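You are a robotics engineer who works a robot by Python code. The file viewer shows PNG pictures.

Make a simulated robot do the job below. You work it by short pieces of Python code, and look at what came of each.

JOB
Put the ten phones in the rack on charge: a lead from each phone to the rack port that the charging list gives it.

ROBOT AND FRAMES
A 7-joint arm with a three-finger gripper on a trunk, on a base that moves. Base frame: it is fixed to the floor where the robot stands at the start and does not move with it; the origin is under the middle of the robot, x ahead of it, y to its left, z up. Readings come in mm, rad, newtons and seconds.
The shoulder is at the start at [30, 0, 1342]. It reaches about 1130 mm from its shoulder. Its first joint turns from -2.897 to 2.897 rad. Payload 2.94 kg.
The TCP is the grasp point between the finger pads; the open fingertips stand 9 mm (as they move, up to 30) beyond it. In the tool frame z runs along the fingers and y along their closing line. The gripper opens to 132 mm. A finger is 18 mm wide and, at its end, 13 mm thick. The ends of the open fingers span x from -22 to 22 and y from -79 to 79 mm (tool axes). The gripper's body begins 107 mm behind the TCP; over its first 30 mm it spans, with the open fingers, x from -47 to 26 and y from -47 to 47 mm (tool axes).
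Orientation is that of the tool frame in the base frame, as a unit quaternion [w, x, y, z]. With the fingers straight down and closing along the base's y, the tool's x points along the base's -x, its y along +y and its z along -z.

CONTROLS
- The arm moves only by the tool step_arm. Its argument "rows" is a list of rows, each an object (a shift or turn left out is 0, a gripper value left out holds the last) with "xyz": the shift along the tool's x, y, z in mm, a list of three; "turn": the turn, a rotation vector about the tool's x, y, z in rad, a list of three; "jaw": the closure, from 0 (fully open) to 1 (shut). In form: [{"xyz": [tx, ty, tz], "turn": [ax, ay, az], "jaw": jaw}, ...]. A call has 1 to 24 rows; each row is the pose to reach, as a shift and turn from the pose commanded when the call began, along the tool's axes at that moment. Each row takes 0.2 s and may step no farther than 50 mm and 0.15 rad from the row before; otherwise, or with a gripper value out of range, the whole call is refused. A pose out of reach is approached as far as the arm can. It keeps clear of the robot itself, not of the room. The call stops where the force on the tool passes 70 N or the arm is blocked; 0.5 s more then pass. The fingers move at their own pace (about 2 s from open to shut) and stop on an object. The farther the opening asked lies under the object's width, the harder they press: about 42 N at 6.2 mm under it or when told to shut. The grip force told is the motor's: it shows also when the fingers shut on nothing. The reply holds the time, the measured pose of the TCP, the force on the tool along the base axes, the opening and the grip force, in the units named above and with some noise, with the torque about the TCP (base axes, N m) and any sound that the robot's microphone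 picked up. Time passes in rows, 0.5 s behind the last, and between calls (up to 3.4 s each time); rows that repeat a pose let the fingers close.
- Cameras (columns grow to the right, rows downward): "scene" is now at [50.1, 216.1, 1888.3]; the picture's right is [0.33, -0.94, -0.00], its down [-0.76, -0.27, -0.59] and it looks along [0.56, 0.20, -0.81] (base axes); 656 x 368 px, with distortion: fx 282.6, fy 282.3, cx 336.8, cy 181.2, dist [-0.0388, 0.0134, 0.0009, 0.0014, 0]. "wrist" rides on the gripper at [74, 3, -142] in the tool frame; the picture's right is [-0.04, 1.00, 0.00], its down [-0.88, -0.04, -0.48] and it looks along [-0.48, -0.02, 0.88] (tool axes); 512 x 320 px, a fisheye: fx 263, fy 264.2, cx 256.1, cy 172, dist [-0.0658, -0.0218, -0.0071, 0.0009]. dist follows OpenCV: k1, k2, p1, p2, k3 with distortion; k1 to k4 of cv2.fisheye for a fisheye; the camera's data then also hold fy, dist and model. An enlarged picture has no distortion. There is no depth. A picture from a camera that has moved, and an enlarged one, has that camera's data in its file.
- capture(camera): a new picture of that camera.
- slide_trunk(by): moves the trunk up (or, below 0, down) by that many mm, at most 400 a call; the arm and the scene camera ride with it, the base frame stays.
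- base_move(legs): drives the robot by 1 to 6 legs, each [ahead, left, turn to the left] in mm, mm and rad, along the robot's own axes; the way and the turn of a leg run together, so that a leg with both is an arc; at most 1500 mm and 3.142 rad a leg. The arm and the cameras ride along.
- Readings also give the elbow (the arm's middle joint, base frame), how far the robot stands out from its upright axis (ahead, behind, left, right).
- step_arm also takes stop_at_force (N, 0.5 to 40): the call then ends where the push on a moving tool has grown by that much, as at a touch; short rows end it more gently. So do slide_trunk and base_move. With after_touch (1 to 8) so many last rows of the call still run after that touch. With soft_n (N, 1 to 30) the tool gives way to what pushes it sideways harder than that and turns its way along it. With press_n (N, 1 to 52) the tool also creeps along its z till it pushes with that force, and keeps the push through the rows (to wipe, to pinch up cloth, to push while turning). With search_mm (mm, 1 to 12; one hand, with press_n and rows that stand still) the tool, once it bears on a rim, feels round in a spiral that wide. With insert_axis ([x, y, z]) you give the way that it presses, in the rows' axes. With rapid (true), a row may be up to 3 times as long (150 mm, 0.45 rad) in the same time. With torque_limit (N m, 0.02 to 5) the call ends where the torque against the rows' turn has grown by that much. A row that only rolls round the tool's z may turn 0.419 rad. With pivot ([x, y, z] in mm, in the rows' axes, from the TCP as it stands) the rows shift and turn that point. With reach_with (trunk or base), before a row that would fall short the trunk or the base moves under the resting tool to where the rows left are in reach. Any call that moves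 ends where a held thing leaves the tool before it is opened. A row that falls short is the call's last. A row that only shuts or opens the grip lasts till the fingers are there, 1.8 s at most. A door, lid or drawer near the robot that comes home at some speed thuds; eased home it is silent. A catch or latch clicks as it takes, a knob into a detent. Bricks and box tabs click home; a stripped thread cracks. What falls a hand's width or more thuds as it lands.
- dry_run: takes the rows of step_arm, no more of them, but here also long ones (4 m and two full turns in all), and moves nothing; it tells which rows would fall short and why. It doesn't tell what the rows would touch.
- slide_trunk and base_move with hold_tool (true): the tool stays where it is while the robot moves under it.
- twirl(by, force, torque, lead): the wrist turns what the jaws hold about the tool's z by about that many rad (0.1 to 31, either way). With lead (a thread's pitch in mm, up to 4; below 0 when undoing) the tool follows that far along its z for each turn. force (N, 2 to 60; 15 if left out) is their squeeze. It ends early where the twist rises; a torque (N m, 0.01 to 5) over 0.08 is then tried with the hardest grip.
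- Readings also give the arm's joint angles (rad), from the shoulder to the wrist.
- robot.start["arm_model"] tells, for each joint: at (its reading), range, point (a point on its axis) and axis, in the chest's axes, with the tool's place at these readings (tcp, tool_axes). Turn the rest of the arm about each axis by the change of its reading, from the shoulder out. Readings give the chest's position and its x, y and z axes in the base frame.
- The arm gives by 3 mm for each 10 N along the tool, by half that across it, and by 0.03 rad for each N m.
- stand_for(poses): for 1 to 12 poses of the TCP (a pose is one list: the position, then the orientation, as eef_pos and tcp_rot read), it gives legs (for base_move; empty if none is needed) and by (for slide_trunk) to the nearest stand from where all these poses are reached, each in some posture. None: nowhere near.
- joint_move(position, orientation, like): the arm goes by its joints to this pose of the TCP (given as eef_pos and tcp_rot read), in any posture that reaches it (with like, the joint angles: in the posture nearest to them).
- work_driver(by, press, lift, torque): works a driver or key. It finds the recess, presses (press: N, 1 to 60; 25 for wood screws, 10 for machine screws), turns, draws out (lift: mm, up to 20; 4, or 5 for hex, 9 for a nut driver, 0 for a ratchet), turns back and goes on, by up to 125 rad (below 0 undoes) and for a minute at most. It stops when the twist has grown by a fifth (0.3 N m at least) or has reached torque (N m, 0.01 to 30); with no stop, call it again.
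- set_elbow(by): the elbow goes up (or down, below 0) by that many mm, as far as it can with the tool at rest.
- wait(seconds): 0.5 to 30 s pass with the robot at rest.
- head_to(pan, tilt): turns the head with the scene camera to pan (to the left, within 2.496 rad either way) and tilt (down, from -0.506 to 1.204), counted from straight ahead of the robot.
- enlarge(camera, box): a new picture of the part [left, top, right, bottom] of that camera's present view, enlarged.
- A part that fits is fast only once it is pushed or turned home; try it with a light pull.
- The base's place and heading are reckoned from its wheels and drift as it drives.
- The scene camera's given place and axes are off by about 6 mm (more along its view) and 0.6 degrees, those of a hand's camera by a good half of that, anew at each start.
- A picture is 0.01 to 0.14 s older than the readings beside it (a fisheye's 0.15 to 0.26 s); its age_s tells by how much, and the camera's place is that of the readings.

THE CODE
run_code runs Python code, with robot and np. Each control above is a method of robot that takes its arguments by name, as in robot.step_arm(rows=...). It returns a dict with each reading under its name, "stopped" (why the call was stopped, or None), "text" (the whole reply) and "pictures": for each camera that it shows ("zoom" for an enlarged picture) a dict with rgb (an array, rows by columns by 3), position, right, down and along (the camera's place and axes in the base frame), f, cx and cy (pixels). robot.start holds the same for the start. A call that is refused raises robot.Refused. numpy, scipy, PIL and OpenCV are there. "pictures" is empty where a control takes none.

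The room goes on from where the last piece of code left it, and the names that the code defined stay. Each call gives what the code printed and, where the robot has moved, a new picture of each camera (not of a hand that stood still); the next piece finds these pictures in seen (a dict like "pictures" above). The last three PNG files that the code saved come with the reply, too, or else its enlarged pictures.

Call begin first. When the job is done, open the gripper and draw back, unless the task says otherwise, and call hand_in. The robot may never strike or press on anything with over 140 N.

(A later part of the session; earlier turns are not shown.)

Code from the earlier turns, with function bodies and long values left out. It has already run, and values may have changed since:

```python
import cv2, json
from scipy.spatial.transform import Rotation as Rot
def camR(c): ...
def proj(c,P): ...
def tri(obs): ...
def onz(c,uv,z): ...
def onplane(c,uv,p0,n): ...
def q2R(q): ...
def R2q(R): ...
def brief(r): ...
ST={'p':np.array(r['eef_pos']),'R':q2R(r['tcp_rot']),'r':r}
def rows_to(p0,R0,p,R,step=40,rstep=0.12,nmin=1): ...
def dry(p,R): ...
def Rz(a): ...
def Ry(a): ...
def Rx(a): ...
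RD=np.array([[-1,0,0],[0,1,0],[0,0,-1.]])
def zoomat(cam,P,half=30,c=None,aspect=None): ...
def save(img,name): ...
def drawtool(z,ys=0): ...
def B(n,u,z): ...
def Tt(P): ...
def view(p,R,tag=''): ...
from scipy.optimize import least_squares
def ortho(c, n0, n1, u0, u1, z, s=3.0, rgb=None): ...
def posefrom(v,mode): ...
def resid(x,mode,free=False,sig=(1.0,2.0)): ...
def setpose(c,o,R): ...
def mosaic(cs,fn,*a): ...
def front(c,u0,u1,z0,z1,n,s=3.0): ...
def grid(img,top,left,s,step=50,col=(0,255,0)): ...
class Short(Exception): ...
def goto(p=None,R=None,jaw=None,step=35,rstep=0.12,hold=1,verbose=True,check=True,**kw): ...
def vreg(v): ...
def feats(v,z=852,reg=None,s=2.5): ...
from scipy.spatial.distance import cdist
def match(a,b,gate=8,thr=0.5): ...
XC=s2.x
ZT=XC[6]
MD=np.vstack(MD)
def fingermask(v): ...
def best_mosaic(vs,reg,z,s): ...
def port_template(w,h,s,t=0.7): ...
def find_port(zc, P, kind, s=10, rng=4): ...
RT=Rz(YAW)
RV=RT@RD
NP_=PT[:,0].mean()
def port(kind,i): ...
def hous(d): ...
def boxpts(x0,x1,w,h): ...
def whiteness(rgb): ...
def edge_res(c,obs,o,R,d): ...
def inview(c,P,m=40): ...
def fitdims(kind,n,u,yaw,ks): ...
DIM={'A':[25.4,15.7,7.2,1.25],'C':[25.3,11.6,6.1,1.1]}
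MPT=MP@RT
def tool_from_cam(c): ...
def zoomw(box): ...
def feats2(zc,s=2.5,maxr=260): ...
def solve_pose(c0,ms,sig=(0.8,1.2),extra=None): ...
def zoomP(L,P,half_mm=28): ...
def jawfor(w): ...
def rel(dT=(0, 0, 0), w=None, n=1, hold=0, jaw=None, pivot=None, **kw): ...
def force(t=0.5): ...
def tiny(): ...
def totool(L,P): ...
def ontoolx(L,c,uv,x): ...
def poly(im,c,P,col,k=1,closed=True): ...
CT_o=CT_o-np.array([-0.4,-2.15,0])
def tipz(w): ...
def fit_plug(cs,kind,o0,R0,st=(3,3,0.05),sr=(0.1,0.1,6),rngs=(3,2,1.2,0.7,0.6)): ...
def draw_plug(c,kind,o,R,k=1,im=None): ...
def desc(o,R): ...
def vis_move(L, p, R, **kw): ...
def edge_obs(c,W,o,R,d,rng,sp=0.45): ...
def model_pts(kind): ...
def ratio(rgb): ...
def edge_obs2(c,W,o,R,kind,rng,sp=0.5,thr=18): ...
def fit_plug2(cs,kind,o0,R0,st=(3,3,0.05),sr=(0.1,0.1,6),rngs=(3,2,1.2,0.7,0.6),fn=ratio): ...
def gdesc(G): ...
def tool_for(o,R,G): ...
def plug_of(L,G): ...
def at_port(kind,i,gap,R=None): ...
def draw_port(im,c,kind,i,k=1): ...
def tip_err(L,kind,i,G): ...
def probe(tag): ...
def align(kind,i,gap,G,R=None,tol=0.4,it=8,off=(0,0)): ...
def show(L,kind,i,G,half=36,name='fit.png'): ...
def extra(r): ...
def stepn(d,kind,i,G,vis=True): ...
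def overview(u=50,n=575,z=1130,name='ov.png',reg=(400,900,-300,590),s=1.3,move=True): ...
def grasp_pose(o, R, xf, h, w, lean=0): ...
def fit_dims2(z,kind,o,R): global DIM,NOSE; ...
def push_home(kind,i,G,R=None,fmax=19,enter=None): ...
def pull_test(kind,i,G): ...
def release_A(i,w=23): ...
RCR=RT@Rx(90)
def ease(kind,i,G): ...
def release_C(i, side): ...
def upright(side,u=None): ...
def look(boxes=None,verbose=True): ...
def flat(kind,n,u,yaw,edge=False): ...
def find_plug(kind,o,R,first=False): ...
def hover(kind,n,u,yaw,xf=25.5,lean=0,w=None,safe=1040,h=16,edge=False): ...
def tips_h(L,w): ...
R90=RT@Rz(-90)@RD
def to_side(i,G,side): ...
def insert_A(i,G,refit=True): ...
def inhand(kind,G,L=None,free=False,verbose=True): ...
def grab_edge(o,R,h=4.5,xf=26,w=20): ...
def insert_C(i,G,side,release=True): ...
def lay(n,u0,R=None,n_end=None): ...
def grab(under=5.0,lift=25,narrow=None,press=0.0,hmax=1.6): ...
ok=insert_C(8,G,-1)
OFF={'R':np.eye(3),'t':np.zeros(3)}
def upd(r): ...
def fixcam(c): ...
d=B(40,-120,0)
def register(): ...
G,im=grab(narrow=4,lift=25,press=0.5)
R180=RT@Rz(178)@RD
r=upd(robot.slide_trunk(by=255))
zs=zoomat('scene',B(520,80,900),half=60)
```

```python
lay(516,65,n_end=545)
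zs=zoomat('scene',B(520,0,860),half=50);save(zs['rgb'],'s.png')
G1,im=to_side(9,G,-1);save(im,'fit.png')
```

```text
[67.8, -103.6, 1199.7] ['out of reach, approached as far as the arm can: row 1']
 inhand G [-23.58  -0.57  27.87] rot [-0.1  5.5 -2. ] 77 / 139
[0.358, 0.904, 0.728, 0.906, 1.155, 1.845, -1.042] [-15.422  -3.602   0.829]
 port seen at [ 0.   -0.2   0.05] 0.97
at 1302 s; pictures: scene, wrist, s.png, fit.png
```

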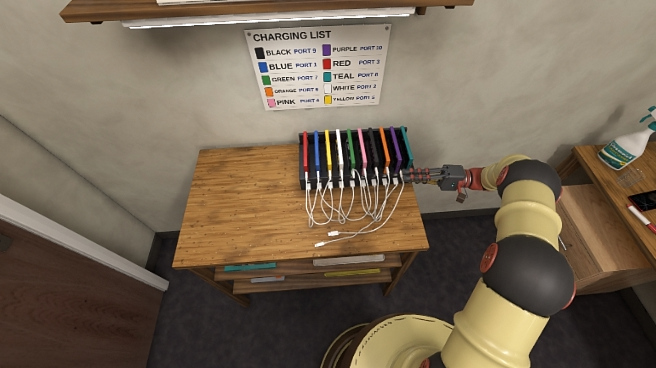

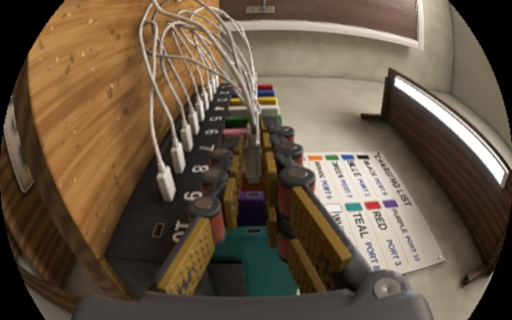

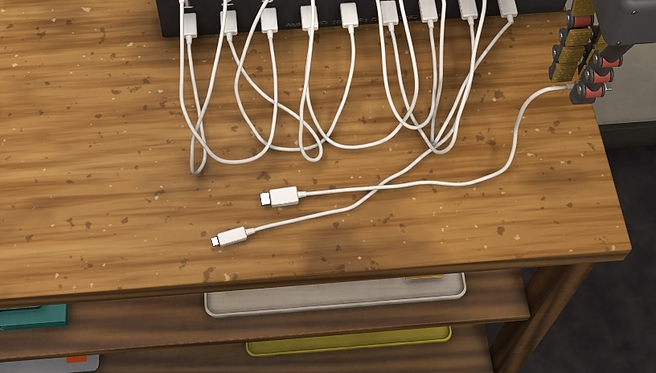

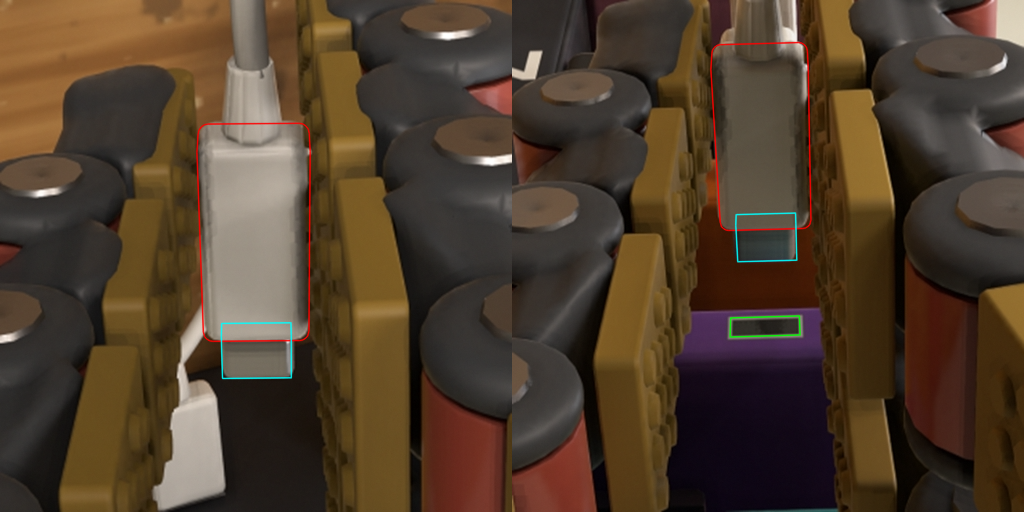

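```python
ok=insert_C(9,G,-1)
if ok:
    upright(-1);rel(jaw=0.0,hold=1)
    r=upd(robot.slide_trunk(by=-50,hold_tool=True));print(r['chest position'],extra(r))
    im=overview(u=-60,z=1110,reg=(400,800,-300,250),s=1.8)
```

```text
align 152 tip err [-13.43  -3.34   0.82] rot [0.1 0.1 0.1]
 align 126 tip err [-0.58 -0.28 -0.01] rot [0.1 0.1 0.3]
 push True tip [1.7  0.37 1.19]
 push True tip [ 1.84 -0.08 -0.29]
 push True tip [ 2.62 -0.59  0.12]
 step 2 F [-5.3  0.  -1.8] tip [ 2.74 -0.5   0.88] []
 step 1.2 F [-7.1 -0.1 -1.4] tip [ 3.53 -0.52  0.59] []
 step 1.2 F [-5.7  0.4  1. ] tip [ 5.5  -0.63  0.49] ['heard: snap']
 step 1.2 F [-6.   1.3  1.1] tip [ 6.75 -0.86  0.22] []
 step 1.2 F [-8.7  2.  -0.2] tip [ 6.88 -0.85  0.2 ] []
 step 1.2 F [-12.5   0.6  -0.4] tip [ 6.94 -0.82  0.2 ] []
 step -3 F [-5.8  0.7 -0.4] tip None []
 step -1.6177122010194385 F [0.4 1.9 2. ] tip None []
C 9 done
[68.8, -102.9, 1152.0] []
at 1332 s; pictures: scene, wrist, fit.png, ov.png
```

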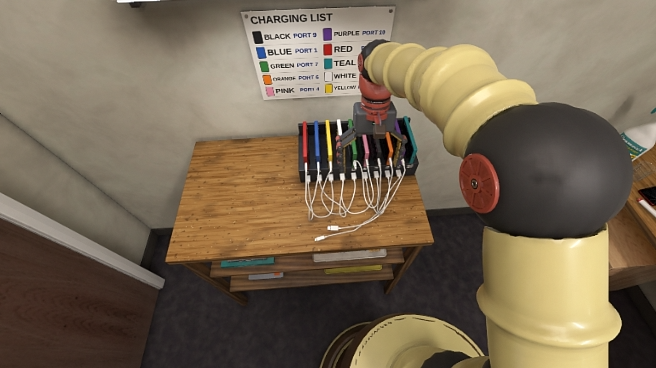

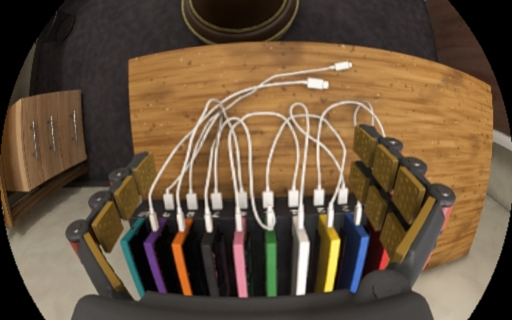

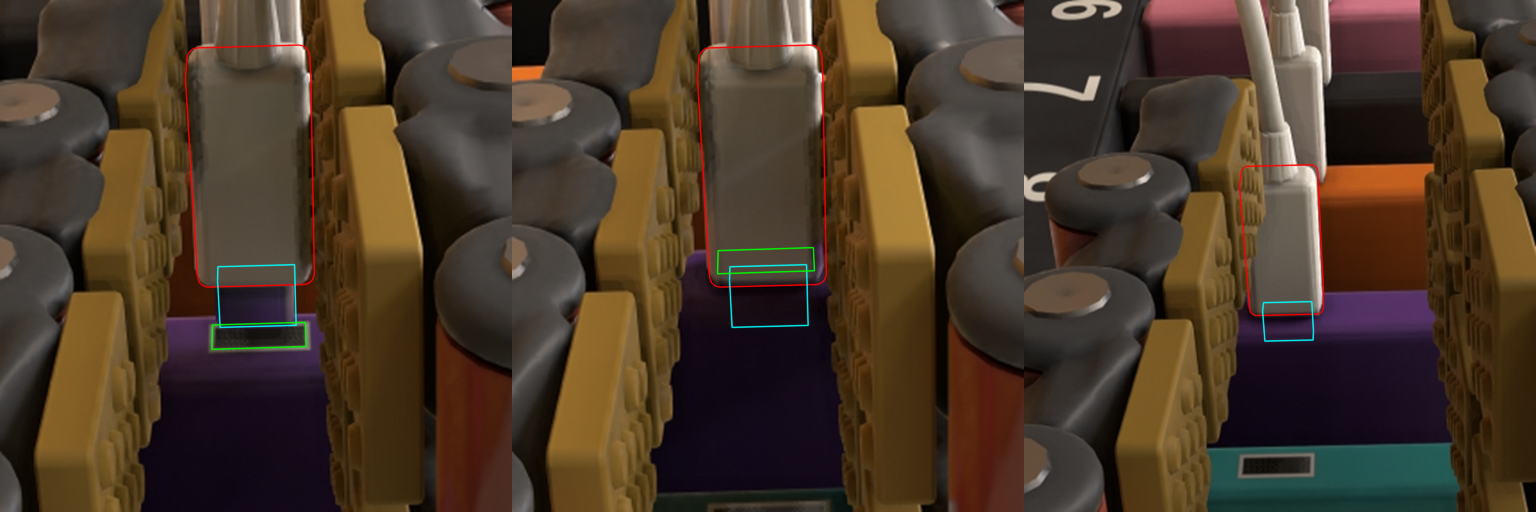

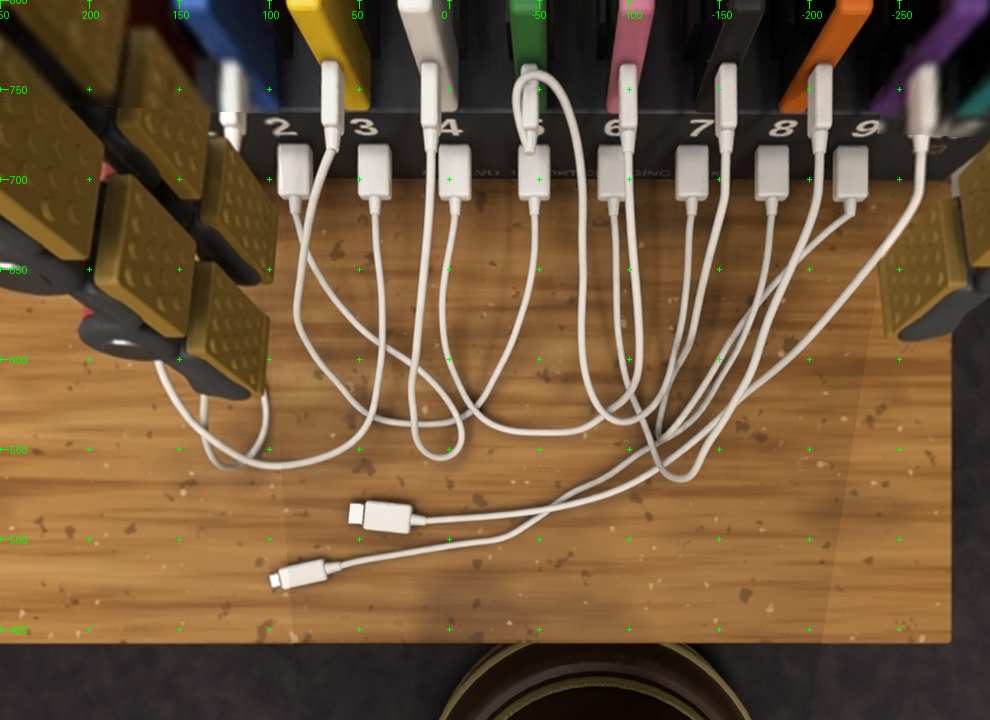

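```python
goto(B(520,0,1060),RT@Rz(45)@RD,verbose=False)
im=hover('A',514,48,85,w=24,h=22)
G,im=grab(narrow=3.5,lift=20,hmax=4.2);save(im,'g.png')
goto(B(505,-30,1010),RT@Rz(35)@RD,step=15,rstep=0.1,verbose=False)
goto(B(520,-140,1085),RV,step=15,rstep=0.1)
goto(B(570,-255,1080),RV,step=15)
goto(B(615,-255,950),RV,step=15,hold=3)
G2,im2,info=inhand('A',G);save(im2,'fit.png')
```

```text
plug pos [512.4   47.2  855.28] yaw 83.9 pitch 0.0 roll -0.0 164 / 178 loc 38
 plug pos [512.39  47.24 855.26] yaw 83.9 pitch 0.0 roll 0.0 158 / 176 loc 33
 plug pos [512.35  47.35 855.26] yaw 83.9 pitch 0.0 roll 0.0 160 / 175 loc 28
 plug pos [512.31  47.36 855.25] yaw 83.7 pitch 0.0 roll -0.0 155 / 174 loc 30
 touch True tips 3.29 off [-1.1  0.1 -3.4] 0.5
 closed w 15.9 gf 26.1 F [0.13, 0.03, 1.11] tips 3.5 G [-25.12  -0.28  27.14] rot [ 0.2  0.8 -0.6] 107 / 170
 lifted w 15.9 gf 26.0 []
 inhand G [-25.2   -0.21  27.14] rot [ 0.1  0.7 -0.8] 111 / 172
goto err [-2.5  2.8 -0.3] rot [-0.2 -0.3  0.1] F [ 0.4 -0.6  0. ] w 15.9 gf 26.5 stop None
goto err [ 2.4 -3.8 -0.1] rot [ 0.1 -0.1 -0.3] F [-0.3 -0.5  0.1] w 15.9 gf 27.1 stop None
goto err [-2.5  1.1 -0.2] rot [-0.1  0.1  0.2] F [-0.6  0.   0.3] w 15.9 gf 25.8 stop None
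 inhand G [-25.25  -0.17  27.09] rot [ 0.2  0.3 -0.4] 122 / 174
at 1355 s; pictures: scene, wrist, g.png, fit.png
```

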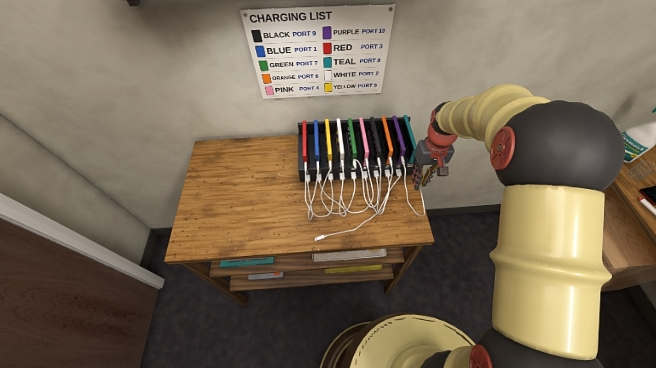

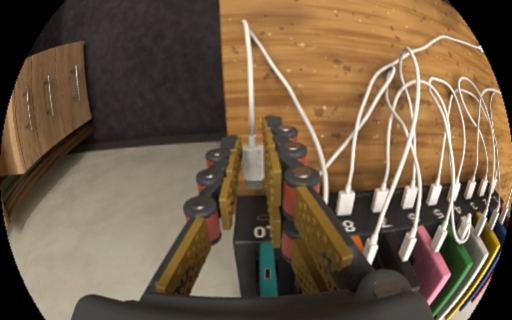

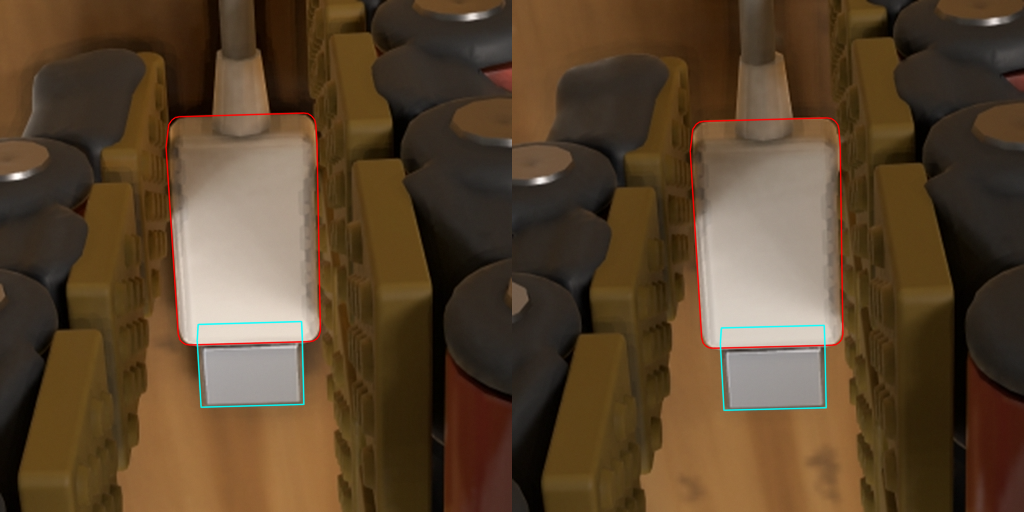

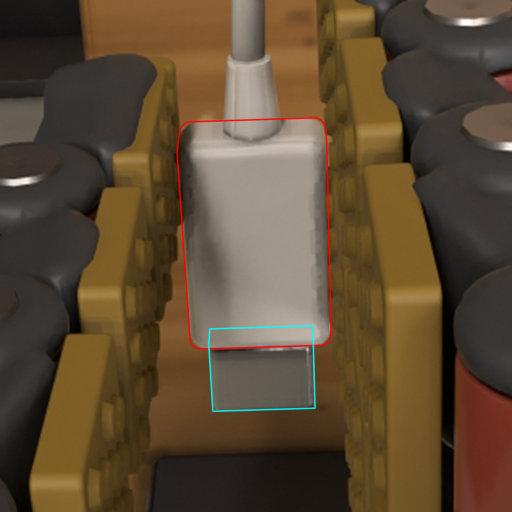

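```python
ok=insert_A(10,G2,refit=False)
if ok:
    goto(B(600,-240,1060),RV,verbose=False)
    goto(B(500,0,1060),RT@Rz(50)@RD,verbose=False)
    im=hover('C',478,93,104,xf=26.5,lean=6,h=22);save(im,'g.png')
```

```text
align 51 tip err [-14.7   -1.46   6.68] rot [ 0.1 -0.  -0.2]
 align 43 tip err [ 1.87 -0.43 -0.47] rot [ 0.   0.1 -0.2]
 align 49 tip err [ 0.01 -1.69  0.36] rot [ 0.  -0.  -0.2]
 align 43 tip err [ 0.57  0.14 -0.64] rot [-0.   0.  -0.2]
 align 49 tip err [ 0.74  0.71 -0.39] rot [-0.  -0.  -0.2]
 align 44 tip err [ 0.77  0.68 -0.32] rot [ 0.  -0.  -0.2]
 align 49 tip err [-0.05  0.51 -0.11] rot [ 0.   0.  -0.2]
 align 46 tip err [ 0.19  0.08 -0.53] rot [-0.  -0.  -0.2]
 first push True tip [ 4.01  0.04 -0.56] []
 step 2.5 F [-7.5  1.2  0.5] tip [ 3.93  0.03 -0.23] []
 step 1.3 F [-9.6  0.   3. ] tip [ 4.85  0.1  -0.35] []
 step 1.3 F [-10.6   1.2   3.5] tip [ 5.26  0.06 -0.42] []
 step 1.3 F [-8.   0.8  1.1] tip [ 7.24  0.09 -0.64] []
 step 1.3 F [-8.6  1.1  2.4] tip [ 8.97 -0.03 -0.36] ['heard: snap']
 step 1.3 F [-11.1   1.8   2.2] tip [ 9.14 -0.03 -0.35] []
 step -3.7162848349712276 F [-2.6  0.6 -1.4] tip None []
 step -1.0 F [-1.8  1.2 -1.5] tip None []
 step -1.0 F [ 1.3  3.3 -4. ] tip None []
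 step -1.0 F [ 3.1  2.1 -3. ] tip None []
 pull [ 3.1  2.1 -3. ] tip [ 9.16 -0.02 -0.17]
A 10 done
 plug pos [476.64  92.55 854.78] yaw 104.6 pitch 0.0 roll -0.0 133 / 146 loc 65
at 1387 s; pictures: scene, wrist, fit.png, g.png
```

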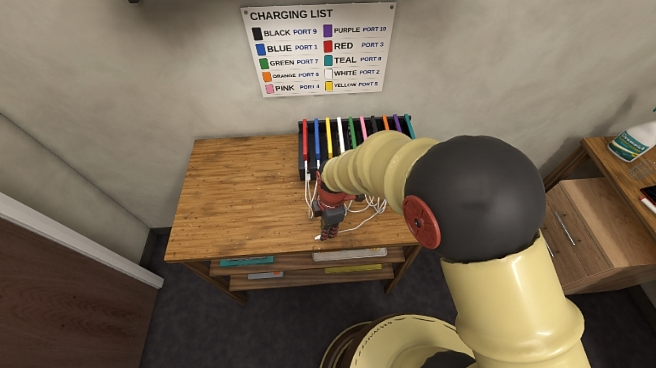

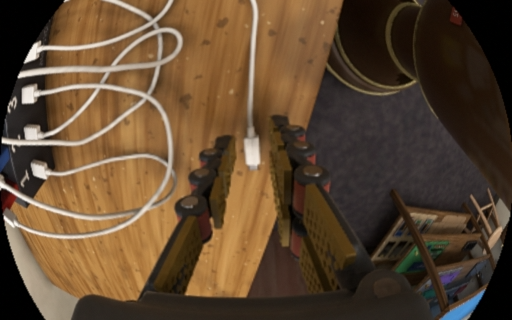

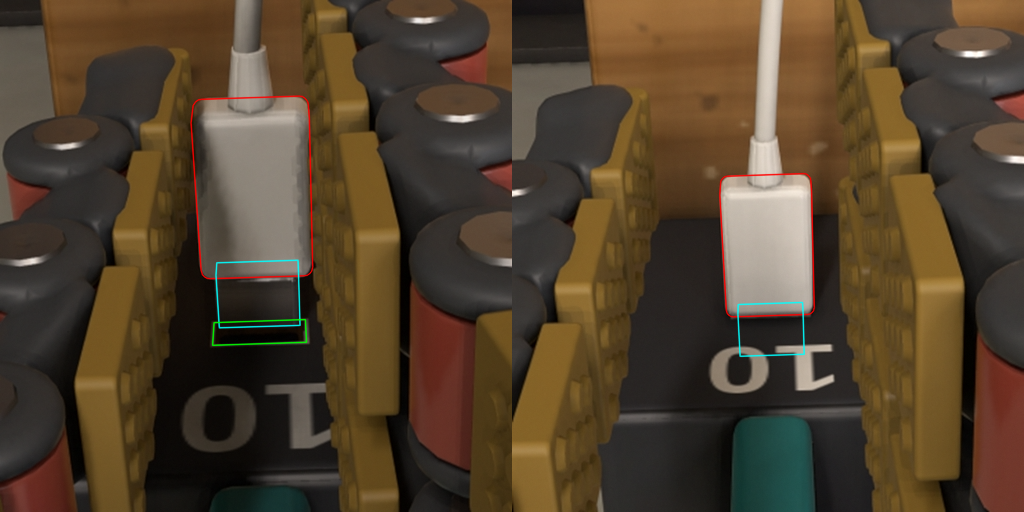

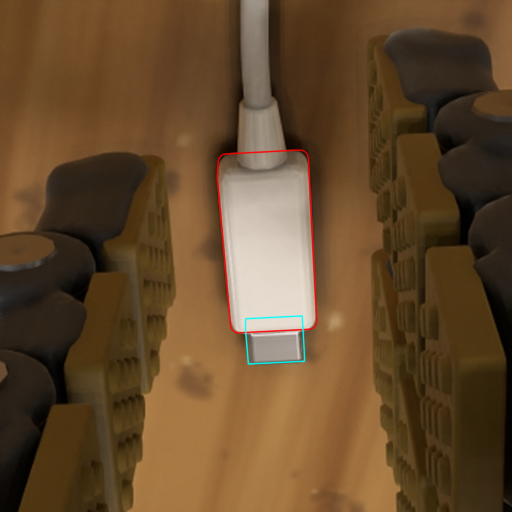

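```python
G,im=grab(narrow=4,lift=25,press=0.5);save(im,'g.png')
goto(B(500,0,980),RT@Rz(45)@RD,step=15,rstep=0.1,verbose=False)
goto(B(520,-130,1050),RV,step=15,rstep=0.1)
goto(B(545,-270,1040),RV,step=15,hold=2)
p,Rt=tool_for(*at_port('C',10,-9,RCR),G);print(dry(p,Rt))
G1,im=to_side(10,G,-1);save(im,'fit.png')
```

```text
plug pos [476.59  92.59 854.78] yaw 104.6 pitch 0.0 roll -0.0 130 / 146 loc 74
 plug pos [476.52  92.61 854.77] yaw 104.6 pitch 0.0 roll -0.0 130 / 142 loc 71
 plug pos [476.67  92.58 854.76] yaw 104.5 pitch 0.0 roll -0.0 118 / 138 loc 76
 touch True tips 0.05 off [ 0.6  1.7 -0. ] 0.2
 closed w 12.2 gf 26.1 F [0.08, -0.71, 2.02] tips 0.04 G [-27.41  -0.52  28.04] rot [ 0.3  5.9 -1.1] 87 / 141
 lifted w 12.2 gf 26.3 []
 inhand G [-27.36  -0.53  28.1 ] rot [ 0.3  6.  -1. ] 97 / 138
goto err [ 1.9  1.7 -0.4] rot [-0.  -0.1  0.3] F [ 0.1  0.7 -0.3] w 12.2 gf 26.0 stop None
goto err [-0.2 -0.2 -2.3] rot [-0.3 -0.2 -0.2] F [0.  1.  0.5] w 12.2 gf 25.8 stop None
every row is in reach
 inhand G [-27.52  -0.38  28.07] rot [ 0.3  5.7 -0.8] 83 / 141
[0.408, 0.874, 0.574, 1.035, 1.122, 1.885, -1.014] [-16.813  -2.703   2.22 ]
 port seen at [ 0.   -0.2   0.05] 0.98
at 1413 s; pictures: scene, wrist, g.png, fit.png
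```

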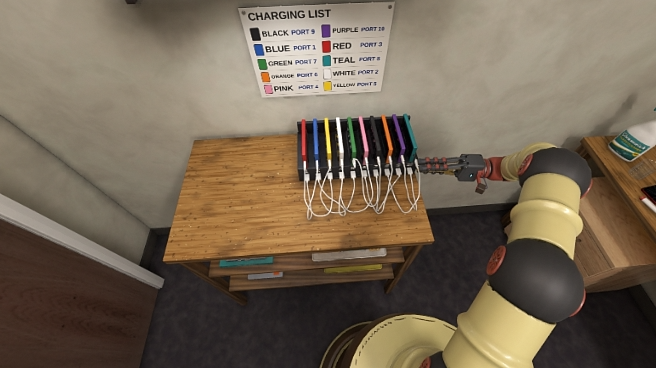

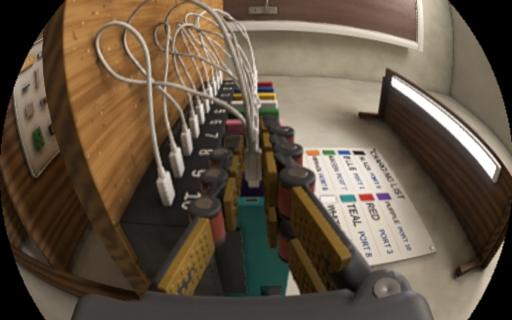

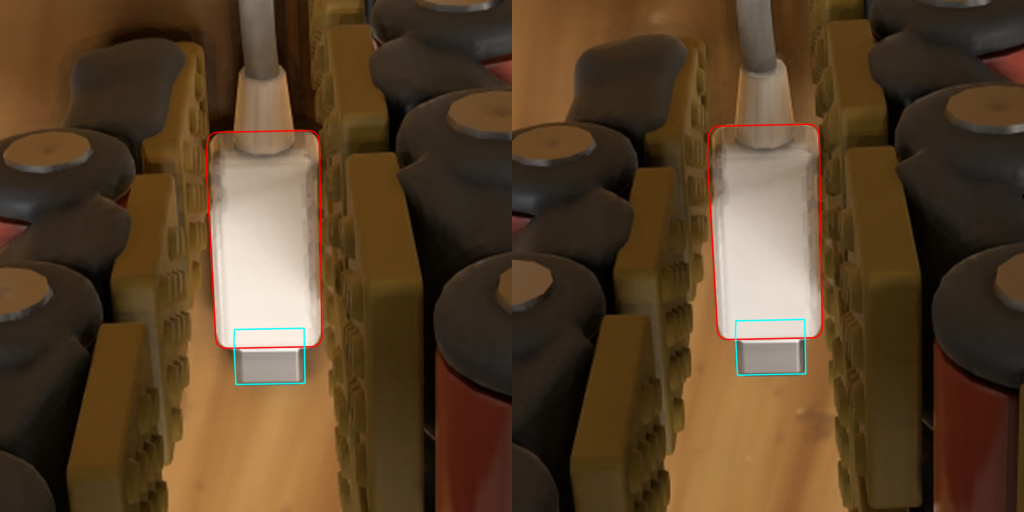

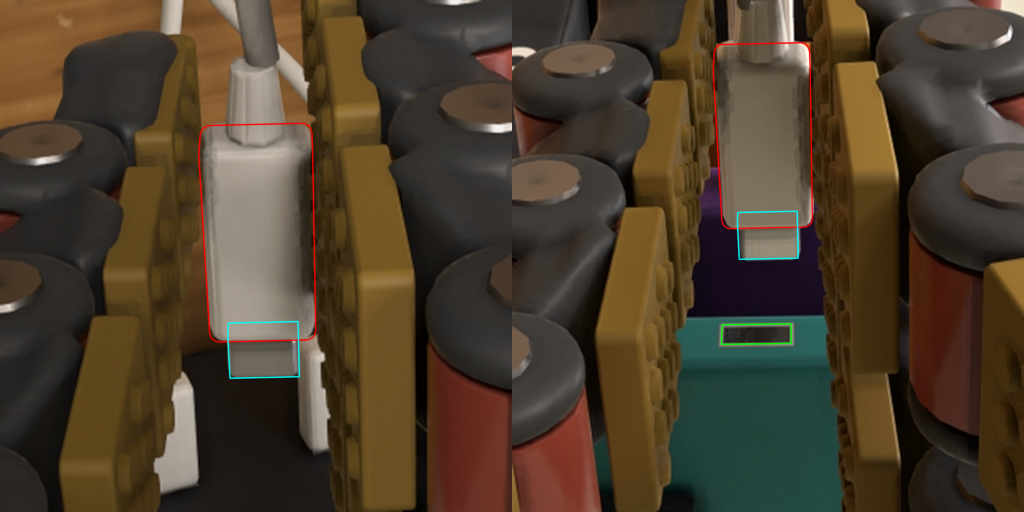

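```python
ok=insert_C(10,G,-1)
def inspect(u):
    goto(B(655,u,1075),RT@Ry(20)@RD,jaw=0.0,hold=5,verbose=False)
    L=look(verbose=False);z=zoomP(L,B(670,u,940),85);im=z['rgb'].copy()
    for i in range(1,11):
        if abs(port('C',i)[1]-u)<70:
            draw_plug(z,'C',B(*port('C',i)),RCR,im=im);draw_plug(z,'A',B(*port('A',i)),RT,im=im)
    return z,im,L
if ok:
    upright(-1)
    INS=[inspect(u) for u in (-215,-110,-10,85)]
    save(np.vstack([np.hstack([a[0]['rgb'] for a in INS[:2]]),np.hstack([a[0]['rgb'] for a in INS[2:]])]),'insp.png')
```

```text
align 64 tip err [-14.74  -2.39   2.16] rot [-0.2 -0.2 -0.1]
 align 60 tip err [-0.17 -0.04 -1.48] rot [-0.2 -0.1 -0.1]
 align 58 tip err [-0.24 -1.4   0.28] rot [-0.2 -0.2 -0.1]
 align 59 tip err [-1.09 -0.24  0.46] rot [-0.2 -0.2 -0.1]
 align 53 tip err [ 0.08 -0.51 -0.52] rot [-0.1 -0.1  0. ]
 align 60 tip err [ 0.22  0.7  -0.33] rot [-0.2 -0.1 -0. ]
 align 47 tip err [ 0.99 -0.17 -0.19] rot [-0.2 -0.2  0.1]
 push True tip [ 1.37 -0.5  -0.4 ]
 push True tip [ 2.29 -0.35 -0.1 ]
 step 2 F [-2.5 -0.2 -1. ] tip [ 2.26 -0.35 -0.11] []
 step 1.2 F [-5.7  0.3 -1.3] tip [ 2.41 -0.42 -0.04] []
 step 1.2 F [-7.1  0.3 -1.1] tip [3.28 0.1  0.14] []
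 step 1.2 F [-7.1  0.3 -0.9] tip [ 3.26 -0.15  0.16] []
 step 1.2 F [-6.8  0.3 -1.7] tip [ 5.52 -0.57  1.04] ['heard: snap']
 step 1.2 F [-6.4  0.5 -1.4] tip [ 5.8  -0.16  0.4 ] []
 step 1.2 F [-10.3   0.2  -0.8] tip [ 6.55 -0.19  0.53] []
 step -2.9394793812659397 F [-5.3 -0.4  1.1] tip None []
 step -1.4779248893929318 F [1.7 0.5 1.6] tip None []
C 10 done
at 1447 s; pictures: scene, wrist, fit.png, insp.png
```

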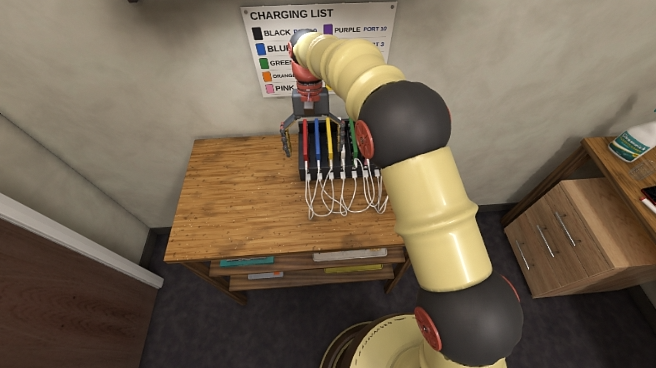

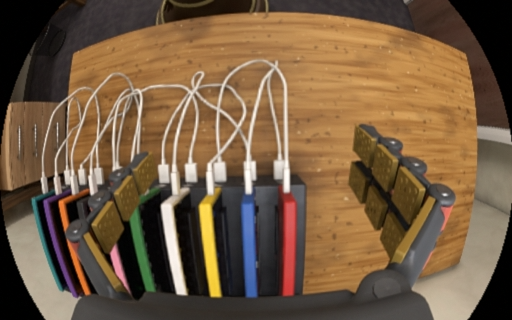

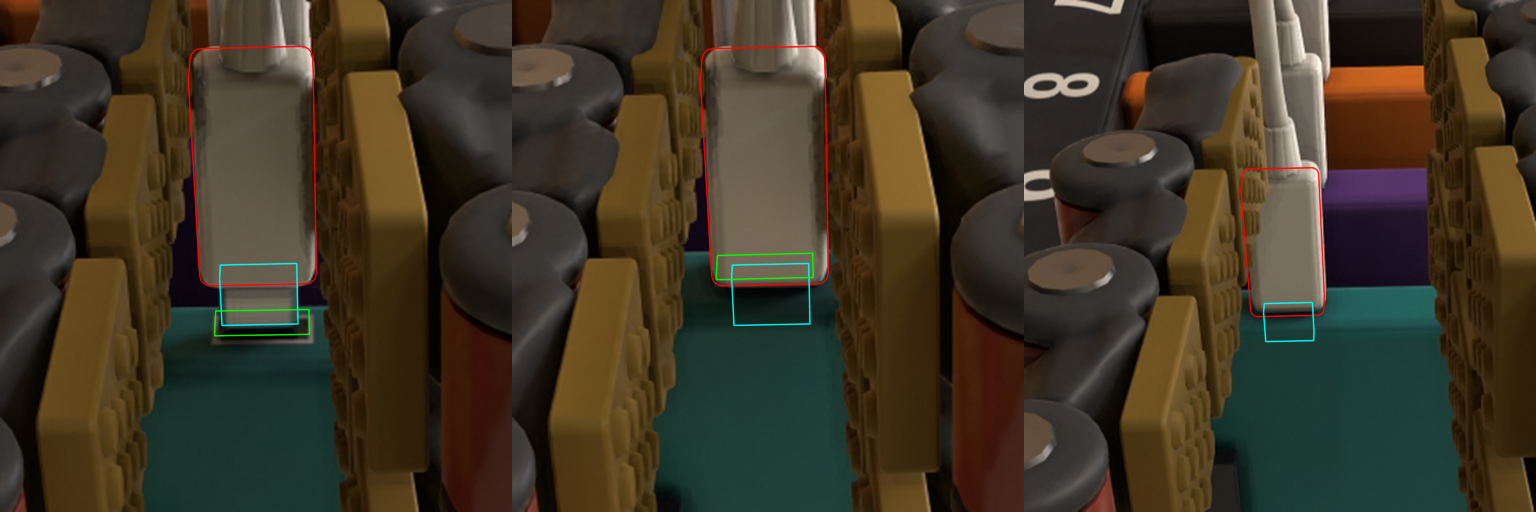

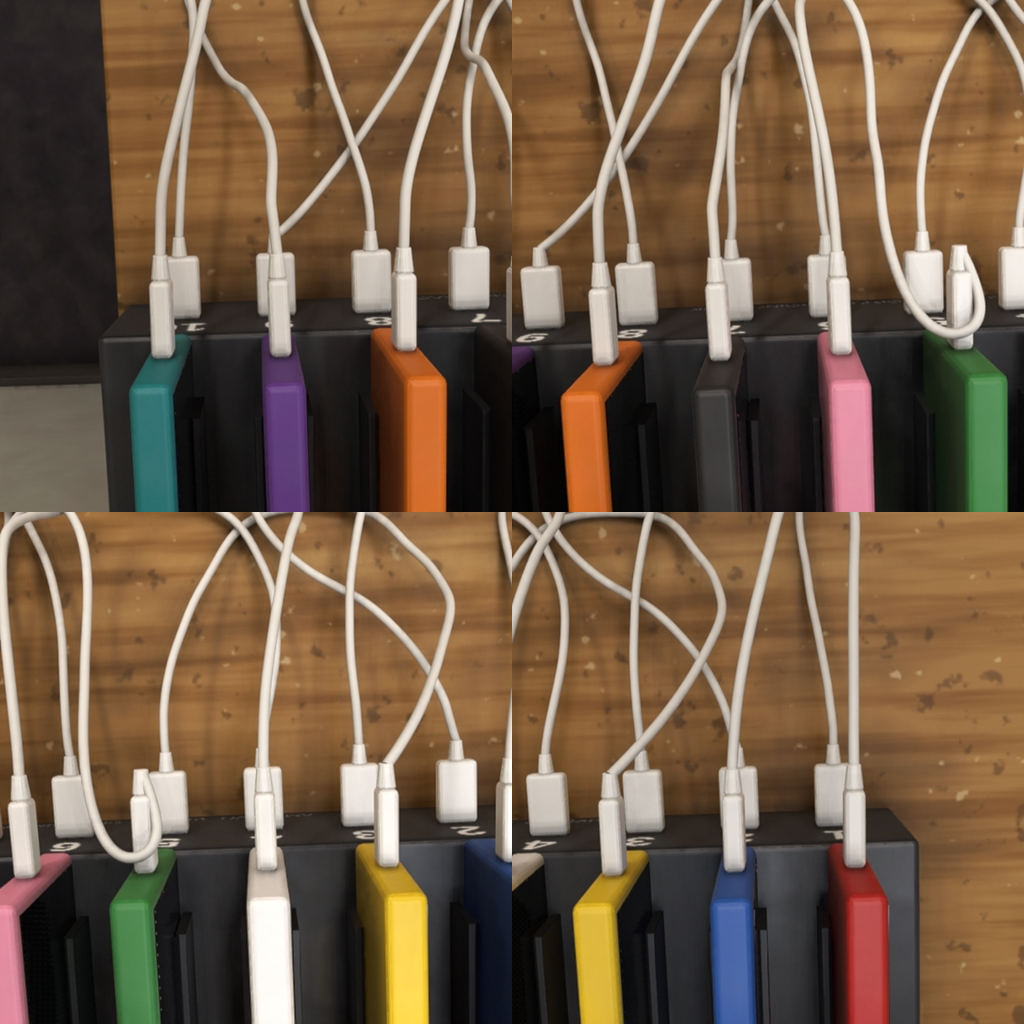

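```python
for kind in 'CA':
    out=[]
    for i in range(1,11):
        o=B(*port(kind,i));R=RCR if kind=='C' else RT
        zs_=[a[0] for a in INS if inview(a[0],o,30)]
        d=DIM[kind];x=np.zeros(3);cw=[(c,whiteness(c['rgb'])) for c in zs_]
        for rng in(1.8,1.0,0.7):
            ob=[edge_obs(c,W,o+RT@x,R,d,rng) for c,W in cw]
            f=lambda x:np.r_[np.concatenate([edge_res(c,b,o+RT@x,R,d) for (c,W),b in zip(cw,ob)]),x[2]*3,x[:2]*0.05]
            x=least_squares(f,x,loss='cauchy',f_scale=0.2).x
        out.append(round(x[0],1))
    print(kind,'depth past the nominal seat',out)
za,zb=INS[1][0],INS[2][0]
print(Tt(tri([(za,(448,333)),(zb,(128,348))])[0]))
pb=[(84,30),(85,90),(83,150),(82,210),(84,260),(95,310),(110,338)]
pa=np.array([(352,20),(361,60),(364,120),(367,190),(375,250),(395,298),(420,325)],float)
pa=np.array([np.interp(np.linspace(0,6,120),np.arange(7),pa[:,k]) for k in(0,1)]).T
for q in pb:
    res=[tri([(za,a),(zb,q)]) for a in pa];k=int(np.argmin([r_[1][0] for r_ in res]));print(Tt(res[k][0]).round(1),res[k][1])
save(np.vstack([np.hstack([a[1] for a in INS[:2]]),np.hstack([a[1] for a in INS[2:]])]),'insp.png')
```

```text
C depth past the nominal seat [np.float64(0.3), np.float64(0.1), np.float64(0.3), np.float64(-0.4), np.float64(-0.6), np.float64(-0.7), np.float64(-0.1), np.float64(-0.1), np.float64(0.0), np.float64(-0.2)]
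A depth past the nominal seat [np.float64(0.2), np.float64(0.3), np.float64(0.1), np.float64(0.1), np.float64(0.1), np.float64(0.1), np.float64(0.1), np.float64(0.1), np.float64(0.1), np.float64(0.0)]
[691.039 -50.427 980.163]
[583.3 -70.8 912.1] [0.16, 0.16]
[606.5 -69.2 926. ] [0.03, 0.03]
[628.3 -69.7 934.7] [0.02, 0.02]
[649.1 -69.9 942.4] [0.19, 0.19]
[666.3 -68.9 949.9] [0.08, 0.08]
[682. -64. 961.] [0.09, 0.09]
[689.6 -57.6 971.4] [0.11, 0.11]
at 1447 s; pictures: insp.png
```

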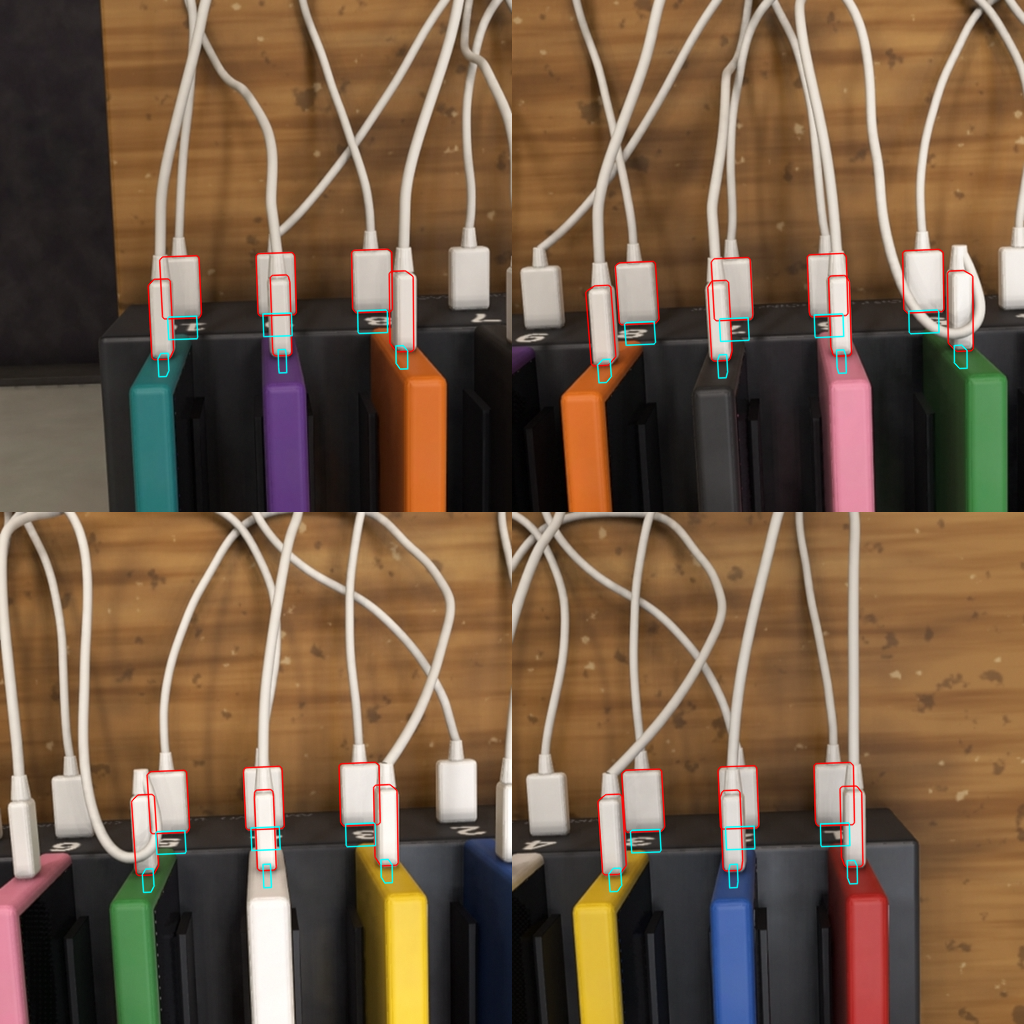

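```python
R130=RT@Rz(130)@RD
def topview(u,n=697):
    p=B(n,u,1195)-R130@CT_o
    goto(p,R130,jaw=0.0,hold=3,verbose=False)
    L=look(verbose=False);ims=[]
    for i in range(1,11):
        P=port('C',i)
        if abs(P[1]-u)<45:
            z=zoomP(L,B(690,P[1],968),32);im,m=ortho(z,660,715,P[1]-14,P[1]+14,970,9)
            im=im.copy();y=int((715-NP_)*9);im[y,:14]=(0,255,0);im[y,-14:]=(0,255,0)
            ims.append((i,im))
    print(Tt(L['c']['position']),L['n']);return ims
goto(B(620,100,1075),RT@Rz(60)@RD,verbose=False)
TV=[]
for u in (93,13,-67,-147,-227): TV+=topview(u)
print([i for i,_ in TV])
save(np.vstack([np.hstack([im for _,im in TV[:5]]),np.hstack([im for _,im in TV[5:]])]),'top.png')
```

```text
[ 695.737   89.934 1195.264] 42
[ 694.377    9.323 1193.948] 82
[ 696.539  -68.2   1195.938] 82
[ 695.6   -148.961 1193.842] 32
[ 697.147 -229.919 1195.076] 33
[1, 2, 3, 4, 5, 6, 7, 8, 9, 10]
at 1458 s; pictures: scene, wrist, top.png
```

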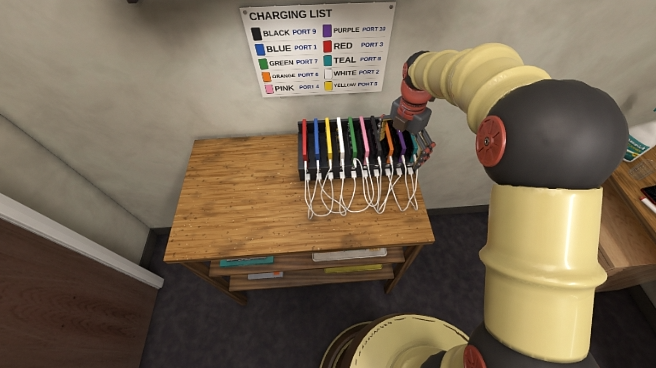

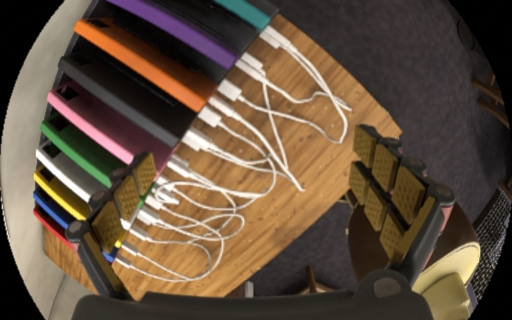

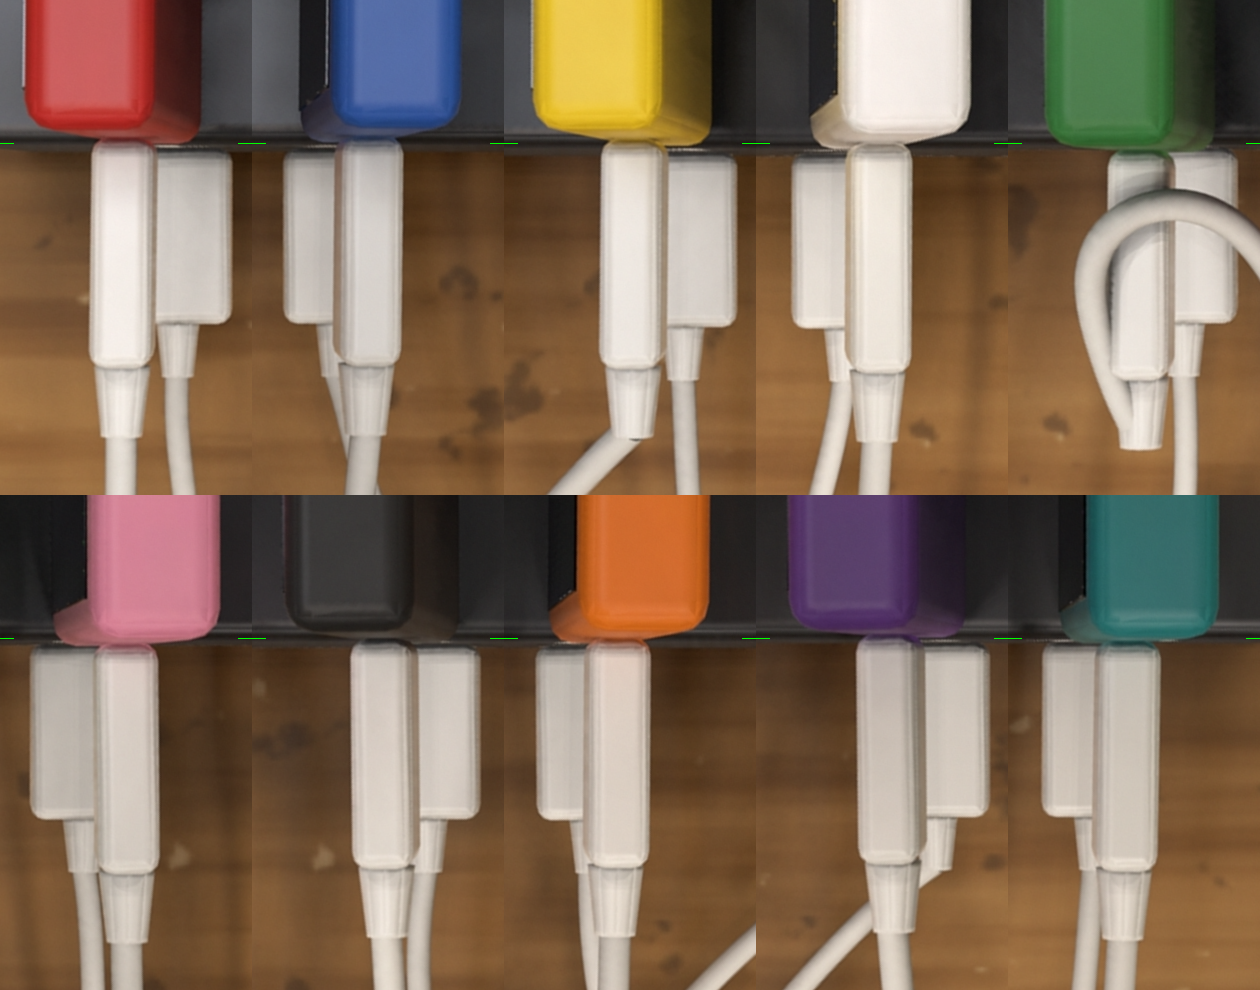

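```python
goto(B(625,-150,1065),RT@Rz(60)@RD,jaw=jawfor(13),verbose=False)
goto(B(630,-69.5,1015),RV,jaw=jawfor(13),hold=4,verbose=False)
for k in range(2):
    L=look(verbose=False);vis_move(L,B(630,-69.5,985),RV,n=3,hold=2)
L=look(verbose=False);print(Tt(L['p']))
z1=zoomP(L,B(632,-69.5,936),45)
r=rel((0,0,955-L['p'][2]),n=10,stop_at_force=3);print(r['stopped'],force())
L=look(verbose=False);print(Tt(L['p']))
z2=zoomP(L,B(640,-69.5,936),45)
save(np.hstack([z1['rgb'],z2['rgb']]),'fit.png')
```

```text
[629.771 -69.851 984.388]
None [-0.101 -0.078  0.3  ]
[629.217 -69.615 954.781]
at 1468 s; pictures: scene, wrist, fit.png
```

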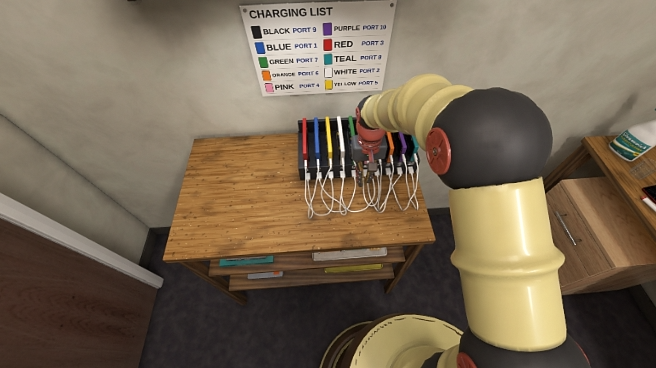

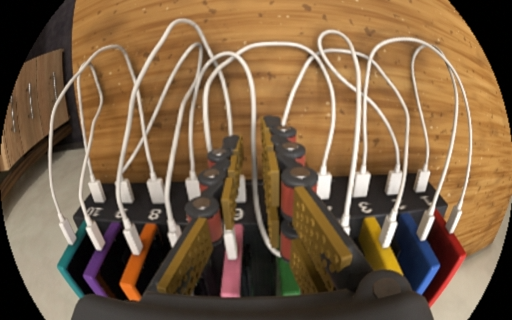

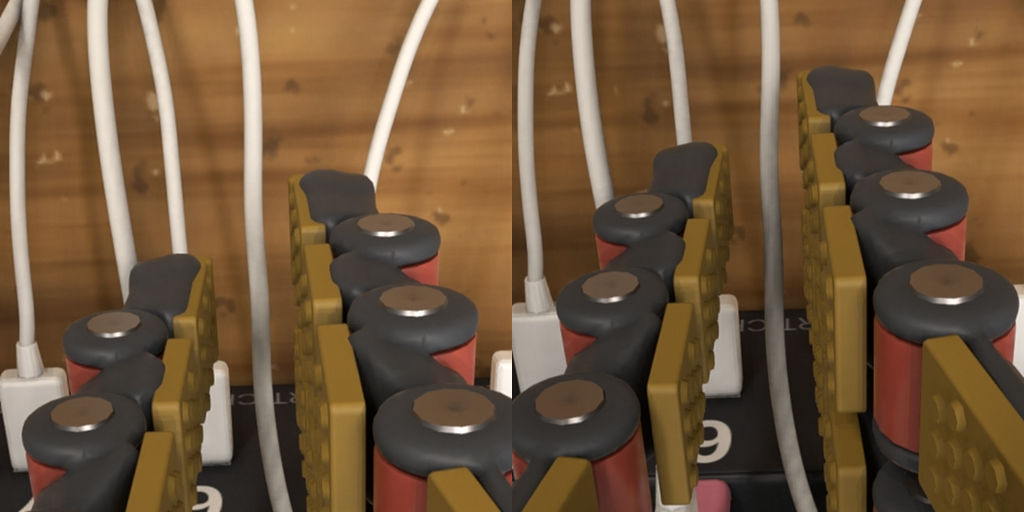

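```python
r=rel(jaw=jawfor(2.2),hold=3);print(r['gripper_width'],r['gripper_force'],r.get('mean force'))
r=rel((0,5,50),n=10,stop_at_force=3);print(r['stopped'],r['gripper_width'],r['gripper_force'],extra(r))
zs=zoomat('scene',B(650,-60,960),half=28);a=zs['rgb']
if not r['stopped']:
    r=rel((-45,15,0),n=10,stop_at_force=3);print(r['stopped'],r['gripper_width'],r['gripper_force'],extra(r))
L=look(verbose=False);z=zoomP(L,B(660,-50,975),55)
save(np.hstack([z['rgb'],cv2.resize(a,(900,512))]),'fit.png')
```

```text
0.0 41.4 [-0.15, 0.09, 0.06]
None 0.0 41.4 []
None 0.0 41.3 []
at 1475 s; pictures: scene, wrist, fit.png
```

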